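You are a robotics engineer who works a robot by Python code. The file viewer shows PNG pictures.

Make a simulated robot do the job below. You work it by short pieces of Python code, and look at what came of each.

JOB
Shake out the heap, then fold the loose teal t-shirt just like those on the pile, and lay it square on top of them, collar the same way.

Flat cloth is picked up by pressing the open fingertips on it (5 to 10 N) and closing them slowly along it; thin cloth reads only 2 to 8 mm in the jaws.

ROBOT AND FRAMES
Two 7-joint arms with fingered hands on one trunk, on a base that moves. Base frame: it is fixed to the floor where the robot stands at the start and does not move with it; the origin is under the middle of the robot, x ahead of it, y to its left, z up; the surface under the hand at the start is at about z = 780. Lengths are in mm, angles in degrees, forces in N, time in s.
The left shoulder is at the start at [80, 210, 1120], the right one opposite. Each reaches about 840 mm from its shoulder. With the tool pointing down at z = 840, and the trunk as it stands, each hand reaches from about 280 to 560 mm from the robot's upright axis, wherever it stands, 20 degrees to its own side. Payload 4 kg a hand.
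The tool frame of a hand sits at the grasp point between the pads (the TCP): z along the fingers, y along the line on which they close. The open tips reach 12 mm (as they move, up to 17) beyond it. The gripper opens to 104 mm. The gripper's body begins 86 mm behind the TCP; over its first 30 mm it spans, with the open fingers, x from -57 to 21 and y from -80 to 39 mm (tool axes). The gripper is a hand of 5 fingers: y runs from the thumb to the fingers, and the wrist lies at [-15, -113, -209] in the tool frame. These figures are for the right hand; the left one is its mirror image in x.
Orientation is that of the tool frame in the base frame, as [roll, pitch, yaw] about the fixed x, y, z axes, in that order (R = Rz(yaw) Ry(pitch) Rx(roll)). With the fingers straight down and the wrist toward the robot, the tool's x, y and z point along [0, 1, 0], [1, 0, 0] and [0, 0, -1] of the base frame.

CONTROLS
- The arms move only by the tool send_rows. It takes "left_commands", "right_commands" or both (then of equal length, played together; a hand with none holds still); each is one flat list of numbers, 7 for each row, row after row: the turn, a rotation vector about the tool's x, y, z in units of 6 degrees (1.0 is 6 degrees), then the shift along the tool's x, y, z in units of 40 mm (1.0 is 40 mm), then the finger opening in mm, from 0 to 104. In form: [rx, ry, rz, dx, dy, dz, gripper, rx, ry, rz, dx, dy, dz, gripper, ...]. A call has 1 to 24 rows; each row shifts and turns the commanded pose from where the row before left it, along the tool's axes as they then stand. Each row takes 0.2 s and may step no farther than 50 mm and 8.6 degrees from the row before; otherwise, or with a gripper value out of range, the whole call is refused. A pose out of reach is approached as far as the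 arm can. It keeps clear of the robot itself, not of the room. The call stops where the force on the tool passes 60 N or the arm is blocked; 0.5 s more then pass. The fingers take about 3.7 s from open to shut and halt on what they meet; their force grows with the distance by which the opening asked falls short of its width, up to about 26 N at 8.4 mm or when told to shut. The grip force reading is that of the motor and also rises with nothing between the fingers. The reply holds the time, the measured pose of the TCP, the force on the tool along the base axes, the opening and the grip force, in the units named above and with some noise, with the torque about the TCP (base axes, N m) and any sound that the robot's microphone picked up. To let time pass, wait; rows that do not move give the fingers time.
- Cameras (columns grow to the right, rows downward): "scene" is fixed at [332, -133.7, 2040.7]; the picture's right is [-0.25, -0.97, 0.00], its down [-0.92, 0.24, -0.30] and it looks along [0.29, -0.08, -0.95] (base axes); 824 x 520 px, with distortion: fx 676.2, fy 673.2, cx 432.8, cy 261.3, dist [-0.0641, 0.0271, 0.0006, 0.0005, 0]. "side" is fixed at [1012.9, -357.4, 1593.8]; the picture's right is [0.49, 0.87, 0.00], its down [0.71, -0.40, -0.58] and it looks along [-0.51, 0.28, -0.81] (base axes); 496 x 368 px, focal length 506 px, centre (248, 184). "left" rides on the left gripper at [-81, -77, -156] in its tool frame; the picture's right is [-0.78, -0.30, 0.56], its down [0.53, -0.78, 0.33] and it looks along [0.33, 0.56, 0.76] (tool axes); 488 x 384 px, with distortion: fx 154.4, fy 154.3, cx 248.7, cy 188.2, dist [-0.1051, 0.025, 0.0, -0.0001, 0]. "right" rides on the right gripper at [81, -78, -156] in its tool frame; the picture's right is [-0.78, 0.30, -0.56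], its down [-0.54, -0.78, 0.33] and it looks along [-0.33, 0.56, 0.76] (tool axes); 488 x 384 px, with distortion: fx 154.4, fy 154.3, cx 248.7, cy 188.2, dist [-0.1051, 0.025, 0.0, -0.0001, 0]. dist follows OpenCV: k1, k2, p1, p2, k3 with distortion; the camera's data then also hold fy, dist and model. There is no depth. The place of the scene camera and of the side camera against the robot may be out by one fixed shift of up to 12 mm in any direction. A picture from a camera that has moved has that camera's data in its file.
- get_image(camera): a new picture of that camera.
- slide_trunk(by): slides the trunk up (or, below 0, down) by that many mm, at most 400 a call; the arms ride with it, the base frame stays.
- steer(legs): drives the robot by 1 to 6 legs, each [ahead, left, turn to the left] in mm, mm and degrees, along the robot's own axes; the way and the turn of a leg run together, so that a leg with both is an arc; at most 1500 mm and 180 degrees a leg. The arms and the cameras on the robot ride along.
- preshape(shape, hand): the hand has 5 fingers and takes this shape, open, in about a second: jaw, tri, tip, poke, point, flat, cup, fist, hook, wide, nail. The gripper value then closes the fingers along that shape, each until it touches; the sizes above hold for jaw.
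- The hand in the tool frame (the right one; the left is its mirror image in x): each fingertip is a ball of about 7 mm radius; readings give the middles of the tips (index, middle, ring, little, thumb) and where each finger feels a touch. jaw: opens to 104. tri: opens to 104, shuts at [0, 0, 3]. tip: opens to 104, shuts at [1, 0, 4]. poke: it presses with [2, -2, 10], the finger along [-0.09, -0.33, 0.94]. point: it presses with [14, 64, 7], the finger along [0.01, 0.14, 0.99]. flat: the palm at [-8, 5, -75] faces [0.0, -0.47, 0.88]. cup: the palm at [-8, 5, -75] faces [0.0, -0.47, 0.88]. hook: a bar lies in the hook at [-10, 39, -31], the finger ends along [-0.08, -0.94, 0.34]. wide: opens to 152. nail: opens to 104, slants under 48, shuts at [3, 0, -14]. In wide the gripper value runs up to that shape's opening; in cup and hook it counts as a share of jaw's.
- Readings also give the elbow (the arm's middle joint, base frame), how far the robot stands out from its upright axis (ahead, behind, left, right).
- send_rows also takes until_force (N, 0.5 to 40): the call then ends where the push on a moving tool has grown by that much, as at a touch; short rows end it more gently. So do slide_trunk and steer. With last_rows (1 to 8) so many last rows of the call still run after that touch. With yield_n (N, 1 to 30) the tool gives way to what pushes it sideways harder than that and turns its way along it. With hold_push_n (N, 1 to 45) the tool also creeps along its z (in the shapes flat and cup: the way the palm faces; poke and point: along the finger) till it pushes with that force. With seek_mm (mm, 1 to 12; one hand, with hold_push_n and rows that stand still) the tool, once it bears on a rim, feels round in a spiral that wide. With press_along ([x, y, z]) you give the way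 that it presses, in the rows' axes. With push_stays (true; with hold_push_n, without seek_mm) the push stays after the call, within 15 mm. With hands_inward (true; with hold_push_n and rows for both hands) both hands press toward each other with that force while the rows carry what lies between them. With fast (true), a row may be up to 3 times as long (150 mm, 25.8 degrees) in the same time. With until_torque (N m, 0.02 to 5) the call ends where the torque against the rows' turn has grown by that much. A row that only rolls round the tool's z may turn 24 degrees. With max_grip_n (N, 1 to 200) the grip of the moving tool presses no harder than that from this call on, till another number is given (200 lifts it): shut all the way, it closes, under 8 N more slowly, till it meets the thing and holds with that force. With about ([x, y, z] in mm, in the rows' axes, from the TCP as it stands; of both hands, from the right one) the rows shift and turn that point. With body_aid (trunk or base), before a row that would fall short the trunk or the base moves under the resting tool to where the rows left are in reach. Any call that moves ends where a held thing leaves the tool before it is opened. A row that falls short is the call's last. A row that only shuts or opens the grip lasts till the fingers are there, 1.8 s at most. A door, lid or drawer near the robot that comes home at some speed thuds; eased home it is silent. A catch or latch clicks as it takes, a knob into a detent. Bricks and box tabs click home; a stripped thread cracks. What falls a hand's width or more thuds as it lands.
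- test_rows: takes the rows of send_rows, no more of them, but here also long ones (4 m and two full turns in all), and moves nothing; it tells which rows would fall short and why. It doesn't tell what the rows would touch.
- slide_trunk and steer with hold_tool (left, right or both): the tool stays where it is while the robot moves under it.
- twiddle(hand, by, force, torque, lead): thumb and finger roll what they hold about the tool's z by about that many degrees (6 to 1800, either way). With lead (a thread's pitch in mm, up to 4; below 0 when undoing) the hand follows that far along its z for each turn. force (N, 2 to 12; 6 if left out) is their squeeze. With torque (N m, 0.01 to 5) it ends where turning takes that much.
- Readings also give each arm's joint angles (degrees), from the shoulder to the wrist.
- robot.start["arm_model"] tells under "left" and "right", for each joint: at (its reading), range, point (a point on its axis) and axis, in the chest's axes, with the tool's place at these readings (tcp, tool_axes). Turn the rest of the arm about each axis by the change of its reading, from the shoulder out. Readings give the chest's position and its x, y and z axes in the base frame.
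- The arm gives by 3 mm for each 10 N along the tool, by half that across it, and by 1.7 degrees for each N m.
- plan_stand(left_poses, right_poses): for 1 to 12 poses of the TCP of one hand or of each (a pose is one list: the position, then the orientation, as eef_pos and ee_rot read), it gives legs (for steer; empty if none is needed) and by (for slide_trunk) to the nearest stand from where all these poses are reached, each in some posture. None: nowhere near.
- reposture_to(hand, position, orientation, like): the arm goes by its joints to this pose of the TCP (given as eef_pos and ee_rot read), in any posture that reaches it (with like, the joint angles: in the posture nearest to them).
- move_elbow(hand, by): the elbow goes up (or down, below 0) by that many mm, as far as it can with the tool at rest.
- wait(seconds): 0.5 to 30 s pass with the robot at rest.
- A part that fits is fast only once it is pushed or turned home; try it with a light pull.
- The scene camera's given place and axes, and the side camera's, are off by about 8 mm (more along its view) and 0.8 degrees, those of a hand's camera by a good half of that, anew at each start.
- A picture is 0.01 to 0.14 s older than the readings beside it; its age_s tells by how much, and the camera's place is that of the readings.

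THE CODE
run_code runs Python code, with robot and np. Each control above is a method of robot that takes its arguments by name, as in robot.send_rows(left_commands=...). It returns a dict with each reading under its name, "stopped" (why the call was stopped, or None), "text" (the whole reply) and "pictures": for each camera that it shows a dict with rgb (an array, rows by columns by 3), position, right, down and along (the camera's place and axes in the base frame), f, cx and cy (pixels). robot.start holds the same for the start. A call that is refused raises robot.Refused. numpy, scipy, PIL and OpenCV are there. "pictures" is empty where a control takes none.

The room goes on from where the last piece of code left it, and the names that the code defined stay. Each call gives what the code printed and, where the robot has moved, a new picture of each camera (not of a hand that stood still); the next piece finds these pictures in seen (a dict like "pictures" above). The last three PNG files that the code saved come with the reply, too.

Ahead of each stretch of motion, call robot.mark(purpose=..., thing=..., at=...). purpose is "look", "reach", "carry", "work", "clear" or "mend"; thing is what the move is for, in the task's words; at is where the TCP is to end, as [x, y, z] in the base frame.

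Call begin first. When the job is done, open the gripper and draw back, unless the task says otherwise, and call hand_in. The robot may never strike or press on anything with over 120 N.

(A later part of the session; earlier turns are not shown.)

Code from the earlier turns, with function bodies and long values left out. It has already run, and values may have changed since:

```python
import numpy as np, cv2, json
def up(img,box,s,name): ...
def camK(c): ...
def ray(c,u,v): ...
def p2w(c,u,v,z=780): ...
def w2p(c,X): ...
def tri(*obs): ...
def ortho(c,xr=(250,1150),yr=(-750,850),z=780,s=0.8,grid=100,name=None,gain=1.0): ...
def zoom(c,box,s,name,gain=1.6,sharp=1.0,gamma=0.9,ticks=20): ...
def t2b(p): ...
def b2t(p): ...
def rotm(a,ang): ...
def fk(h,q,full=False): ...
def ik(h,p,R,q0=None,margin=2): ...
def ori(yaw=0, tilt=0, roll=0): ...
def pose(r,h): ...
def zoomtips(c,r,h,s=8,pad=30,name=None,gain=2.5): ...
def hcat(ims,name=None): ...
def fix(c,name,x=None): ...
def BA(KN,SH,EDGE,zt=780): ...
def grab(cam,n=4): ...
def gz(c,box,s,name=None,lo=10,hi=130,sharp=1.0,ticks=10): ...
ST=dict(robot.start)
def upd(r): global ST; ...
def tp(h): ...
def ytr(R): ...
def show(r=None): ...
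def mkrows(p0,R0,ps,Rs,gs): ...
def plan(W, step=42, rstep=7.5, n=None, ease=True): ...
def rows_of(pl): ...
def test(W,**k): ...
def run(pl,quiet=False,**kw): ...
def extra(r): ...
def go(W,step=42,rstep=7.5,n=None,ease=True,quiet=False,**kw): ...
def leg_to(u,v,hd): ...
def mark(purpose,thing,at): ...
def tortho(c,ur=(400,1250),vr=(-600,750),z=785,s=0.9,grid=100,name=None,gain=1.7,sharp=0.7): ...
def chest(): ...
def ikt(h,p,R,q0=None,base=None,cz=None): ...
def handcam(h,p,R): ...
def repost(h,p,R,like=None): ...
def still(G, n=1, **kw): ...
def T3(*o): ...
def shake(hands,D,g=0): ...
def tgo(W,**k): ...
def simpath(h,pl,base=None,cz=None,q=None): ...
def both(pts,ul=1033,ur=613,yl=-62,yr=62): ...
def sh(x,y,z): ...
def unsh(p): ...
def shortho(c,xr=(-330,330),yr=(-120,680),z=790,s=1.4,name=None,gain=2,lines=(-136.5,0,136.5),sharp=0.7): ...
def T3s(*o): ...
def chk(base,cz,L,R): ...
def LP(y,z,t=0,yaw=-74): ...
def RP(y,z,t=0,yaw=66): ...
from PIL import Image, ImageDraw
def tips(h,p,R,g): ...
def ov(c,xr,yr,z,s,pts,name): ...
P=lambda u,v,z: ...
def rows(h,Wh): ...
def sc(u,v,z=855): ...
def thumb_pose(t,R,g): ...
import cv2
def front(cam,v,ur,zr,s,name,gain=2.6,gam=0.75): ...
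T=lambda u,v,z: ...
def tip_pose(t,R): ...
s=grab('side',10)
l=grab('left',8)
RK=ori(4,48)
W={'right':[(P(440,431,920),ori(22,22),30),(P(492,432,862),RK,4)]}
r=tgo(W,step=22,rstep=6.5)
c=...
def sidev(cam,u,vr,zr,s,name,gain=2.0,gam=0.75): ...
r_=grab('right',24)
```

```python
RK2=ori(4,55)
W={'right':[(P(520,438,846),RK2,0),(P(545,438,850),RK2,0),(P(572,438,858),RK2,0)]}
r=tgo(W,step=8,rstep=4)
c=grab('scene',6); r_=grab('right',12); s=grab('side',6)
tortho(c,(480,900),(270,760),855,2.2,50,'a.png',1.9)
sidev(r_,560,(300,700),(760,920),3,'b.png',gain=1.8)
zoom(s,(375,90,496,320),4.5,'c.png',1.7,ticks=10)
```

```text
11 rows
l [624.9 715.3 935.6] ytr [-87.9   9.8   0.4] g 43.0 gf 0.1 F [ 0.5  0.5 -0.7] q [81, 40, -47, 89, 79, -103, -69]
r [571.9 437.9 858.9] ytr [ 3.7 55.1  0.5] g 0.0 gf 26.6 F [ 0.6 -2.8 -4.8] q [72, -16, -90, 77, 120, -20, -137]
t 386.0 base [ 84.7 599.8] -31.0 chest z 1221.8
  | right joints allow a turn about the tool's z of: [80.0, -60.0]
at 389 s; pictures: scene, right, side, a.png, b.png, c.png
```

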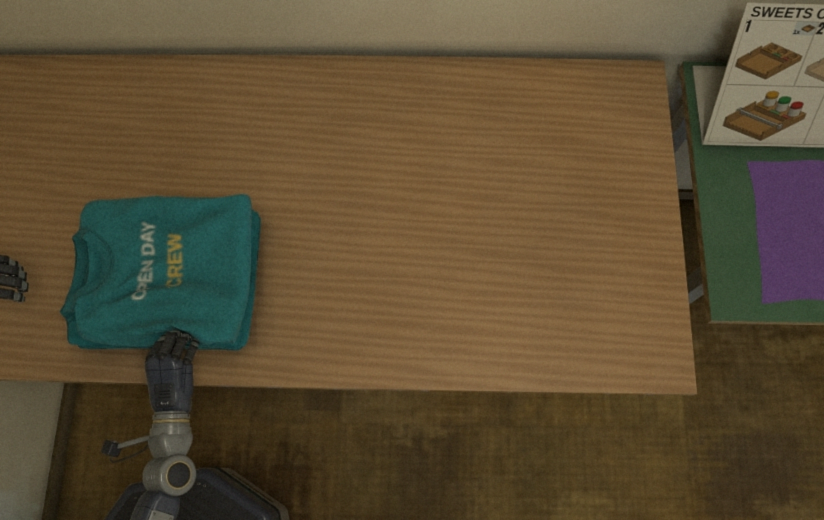

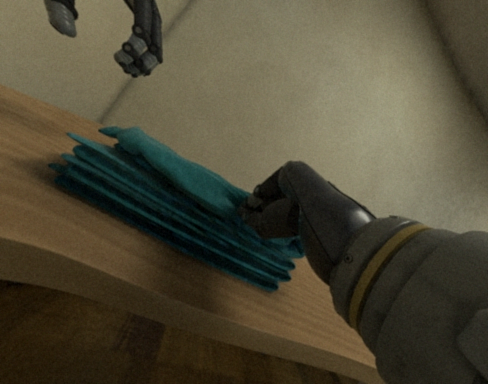

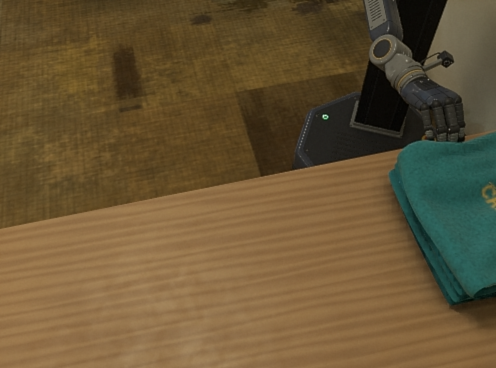

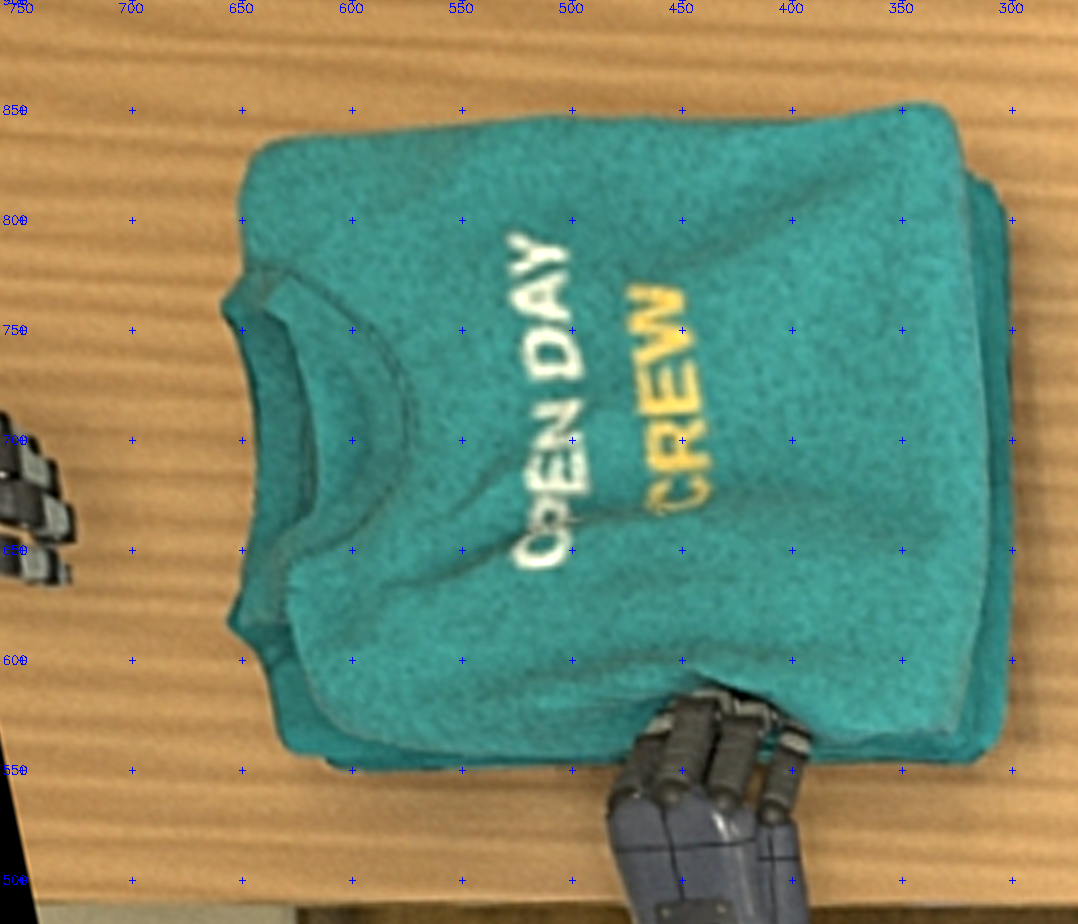

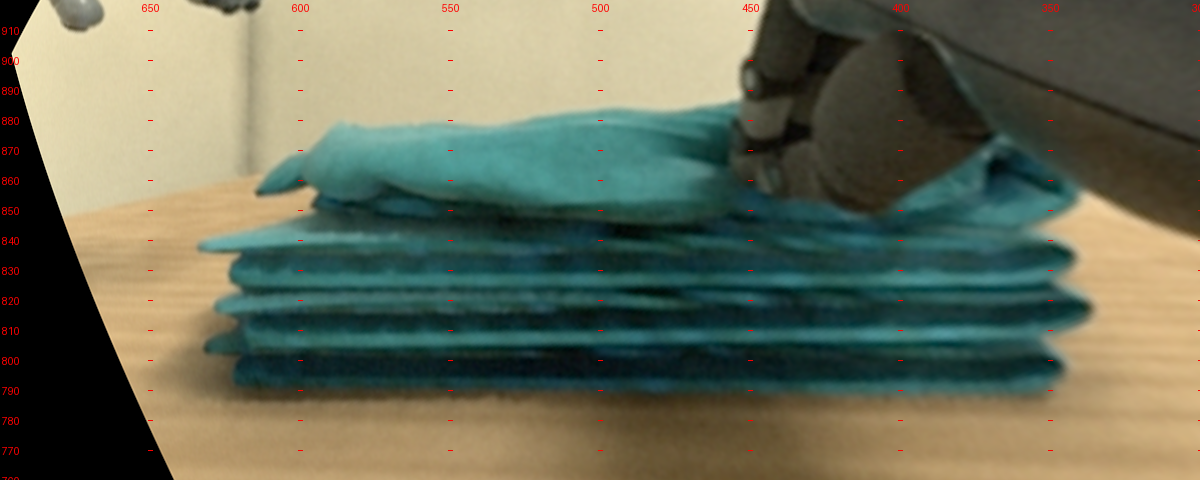

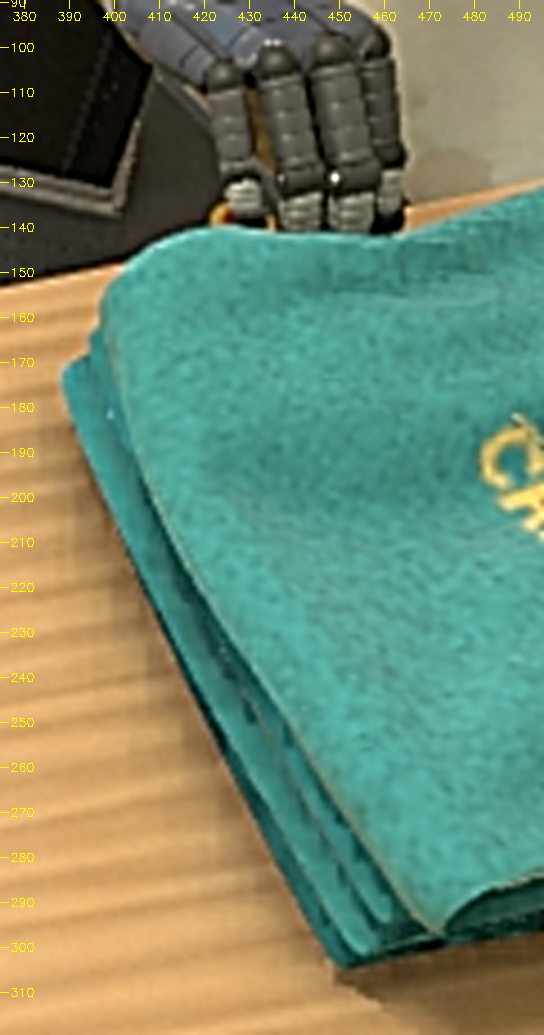

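```python
mark('clear','teal t-shirt, near edge',np.array([430,430,925.]))
W={'right':[(P(550,438,864),RK2,0),(P(520,437,872),ori(4,52),8)]}
r=tgo(W,step=8,rstep=4,quiet=True)
c=grab('scene',6); r_=grab('right',12); s=grab('side',6)
tortho(c,(480,900),(270,760),855,2.2,50,'a.png',1.9)
sidev(r_,560,(300,700),(760,920),3,'b.png',gain=1.8)
zoom(s,(375,90,496,320),4.5,'c.png',1.7,ticks=10)
```

```text
at 391 s; pictures: scene, right, side, a.png, b.png, c.png
```

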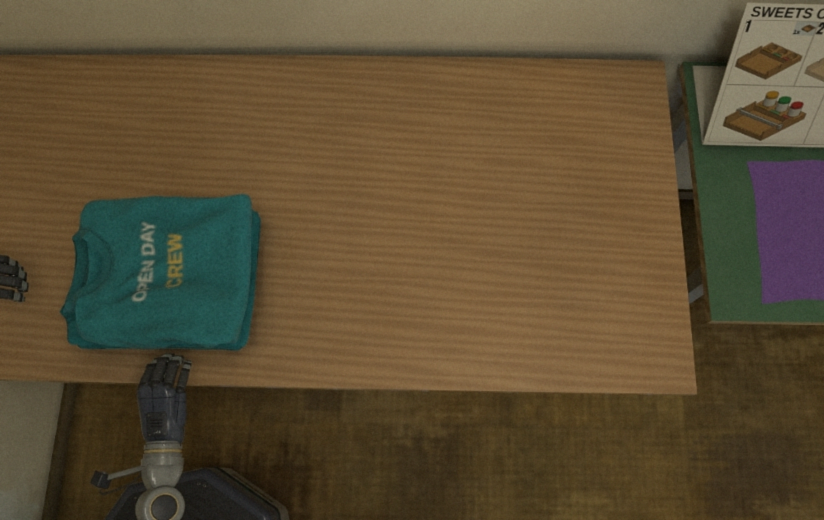

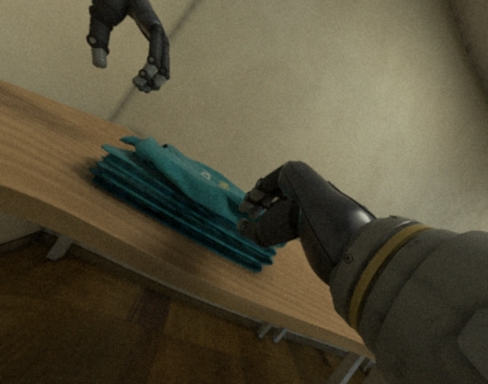

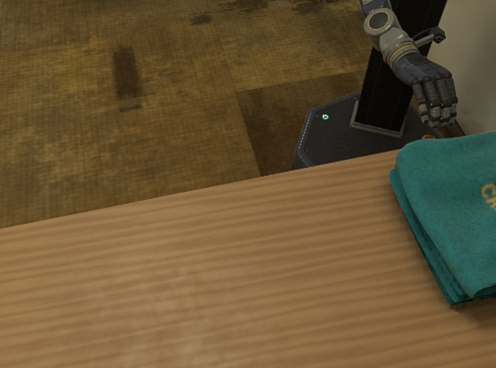

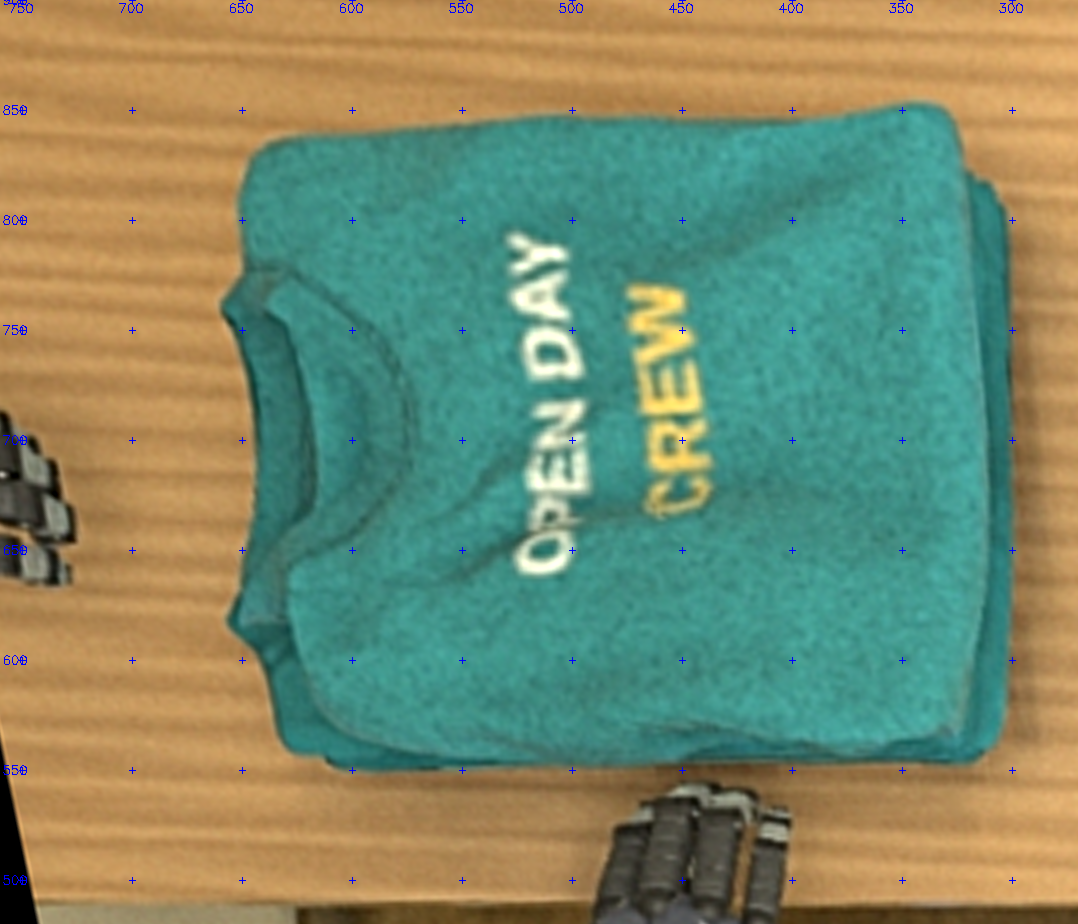

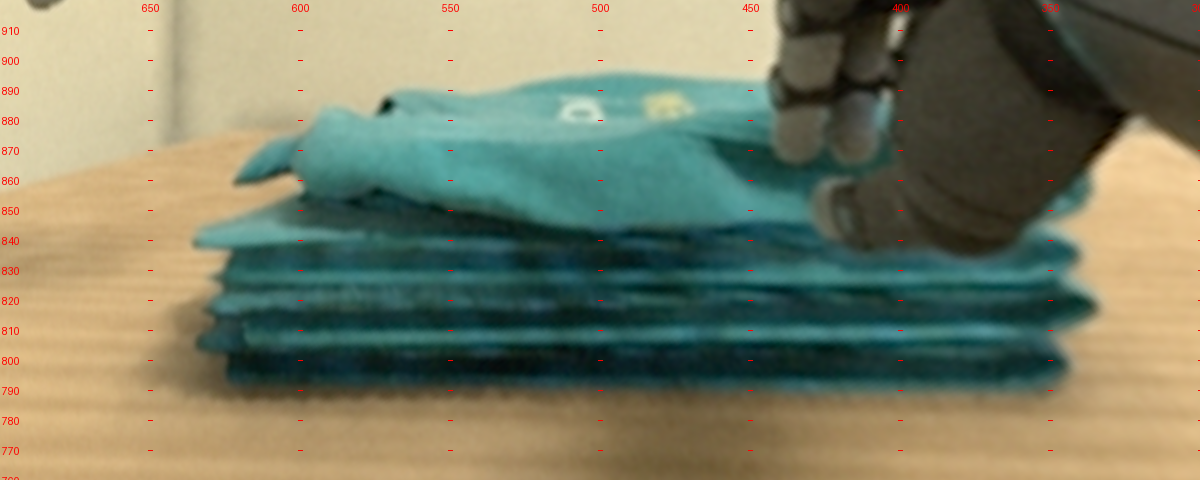

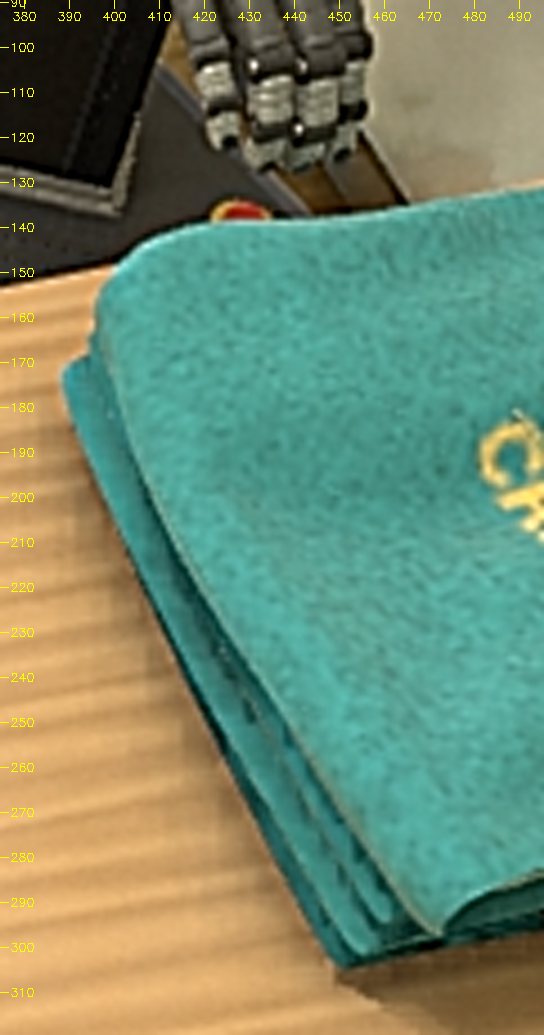

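```python
mark('clear','pile of folded t-shirts',np.array([430,420,950.]))
W={'right':[(P(480,432,900),ori(10,42),32),(P(430,415,955),ori(22,24),62)],
   'left':[(P(605,718,965),ori(-80,10),54),(P(570,720,1010),ori(-68,10),66)]}
r=tgo(W,step=22,rstep=6)
r=robot.wait(seconds=1.5); upd(r); show(r)
c=grab('scene',8); r_=grab('right',8); s=grab('side',8); l=grab('left',6)
tortho(c,(480,900),(270,760),855,2.2,50,'a.png',1.9)
zoom(c,(0,0,824,520),1.4,'b.png',1.3,ticks=100)
print(r['stopped'], ST['left_grip_width'], ST['right_grip_width'])
```

```text
7 rows
l [ 569.8  719.9 1010.5] ytr [-68.   10.1  -0.1] g 65.8 gf 0.0 F [ 1.6 -0.3  2. ] q [90, 35, -41, 114, 77, -107, -41]
r [429.7 415.1 955.2] ytr [21.9 24.1 -0.3] g 59.8 gf 0.0 F [ 1.  -2.3 -3.4] q [22, -1, -40, 123, 32, -70, -31]
t 393.0 base [ 84.8 599.8] -31.0 chest z 1221.7
  | left joints allow a turn about the tool's z of: [170.0, -80.0]
  | right joints allow a turn about the tool's z of: [90.0, -230.0]
l [ 569.9  719.7 1010.3] ytr [-68.1  10.1  -0.1] g 65.8 gf 0.0 F [ 2.2 -0.6  1.3] q [90, 35, -41, 114, 77, -107, -41]
r [430.1 415.2 955. ] ytr [21.9 24.1 -0.3] g 59.8 gf 0.1 F [ 0.6 -1.1 -2.8] q [22, -1, -40, 123, 32, -70, -31]
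t 394.5 base [ 84.8 599.8] -31.0 chest z 1221.7
None 65.8 59.8
at 395 s; pictures: scene, right, left, side, a.png, b.png
```

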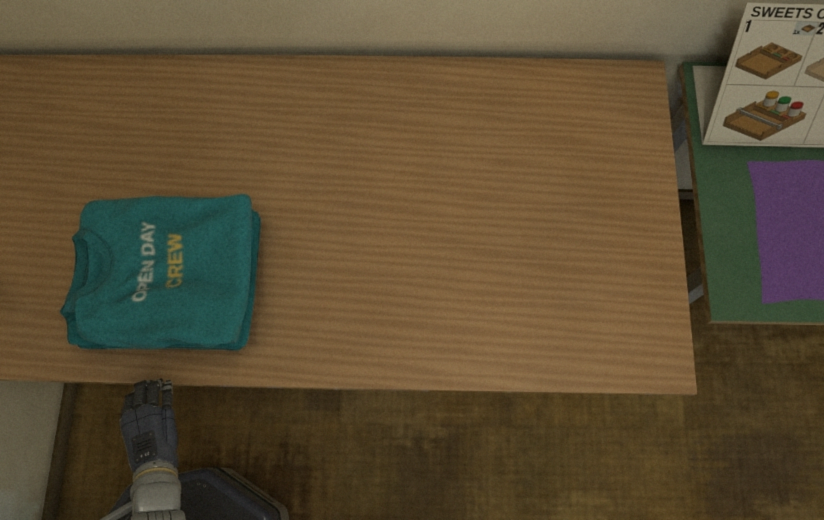

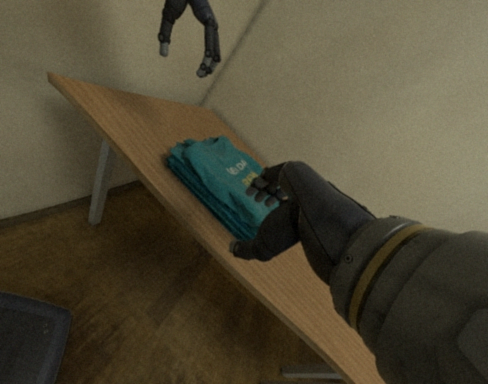

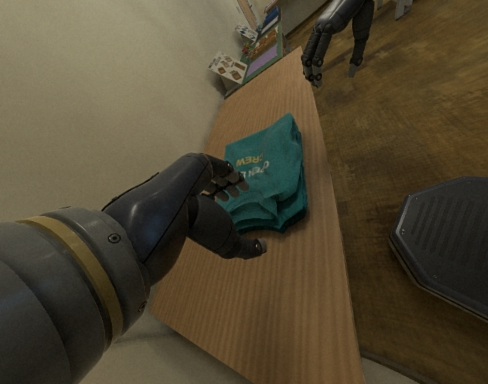

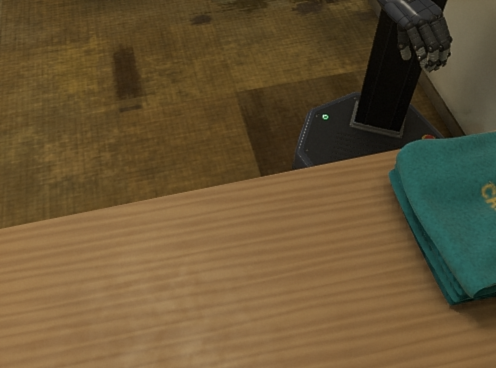

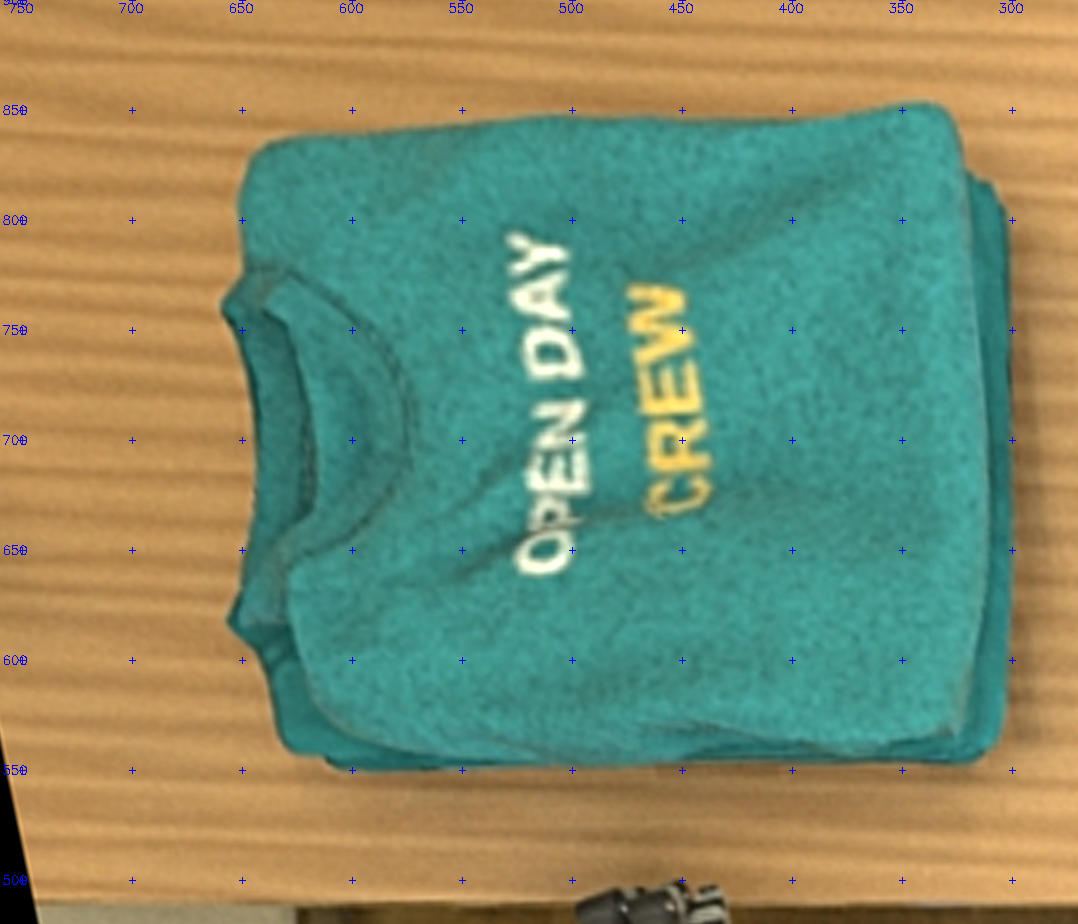

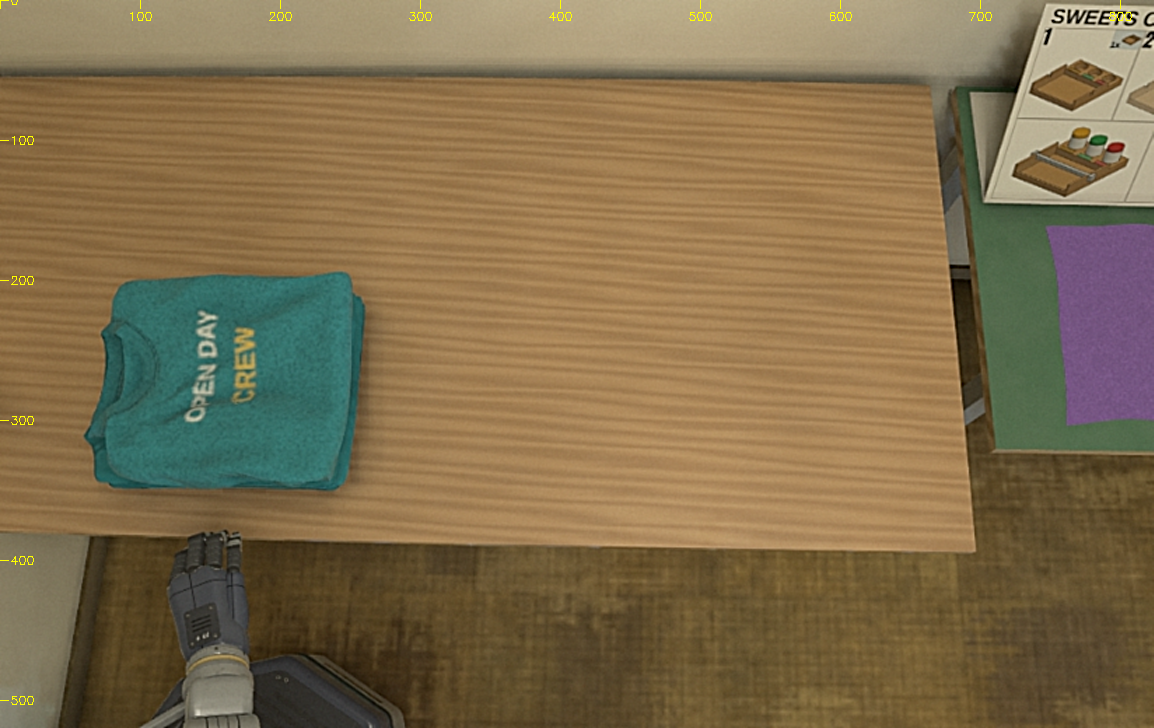

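Request:
hand_in()

```text
Handed in.
```

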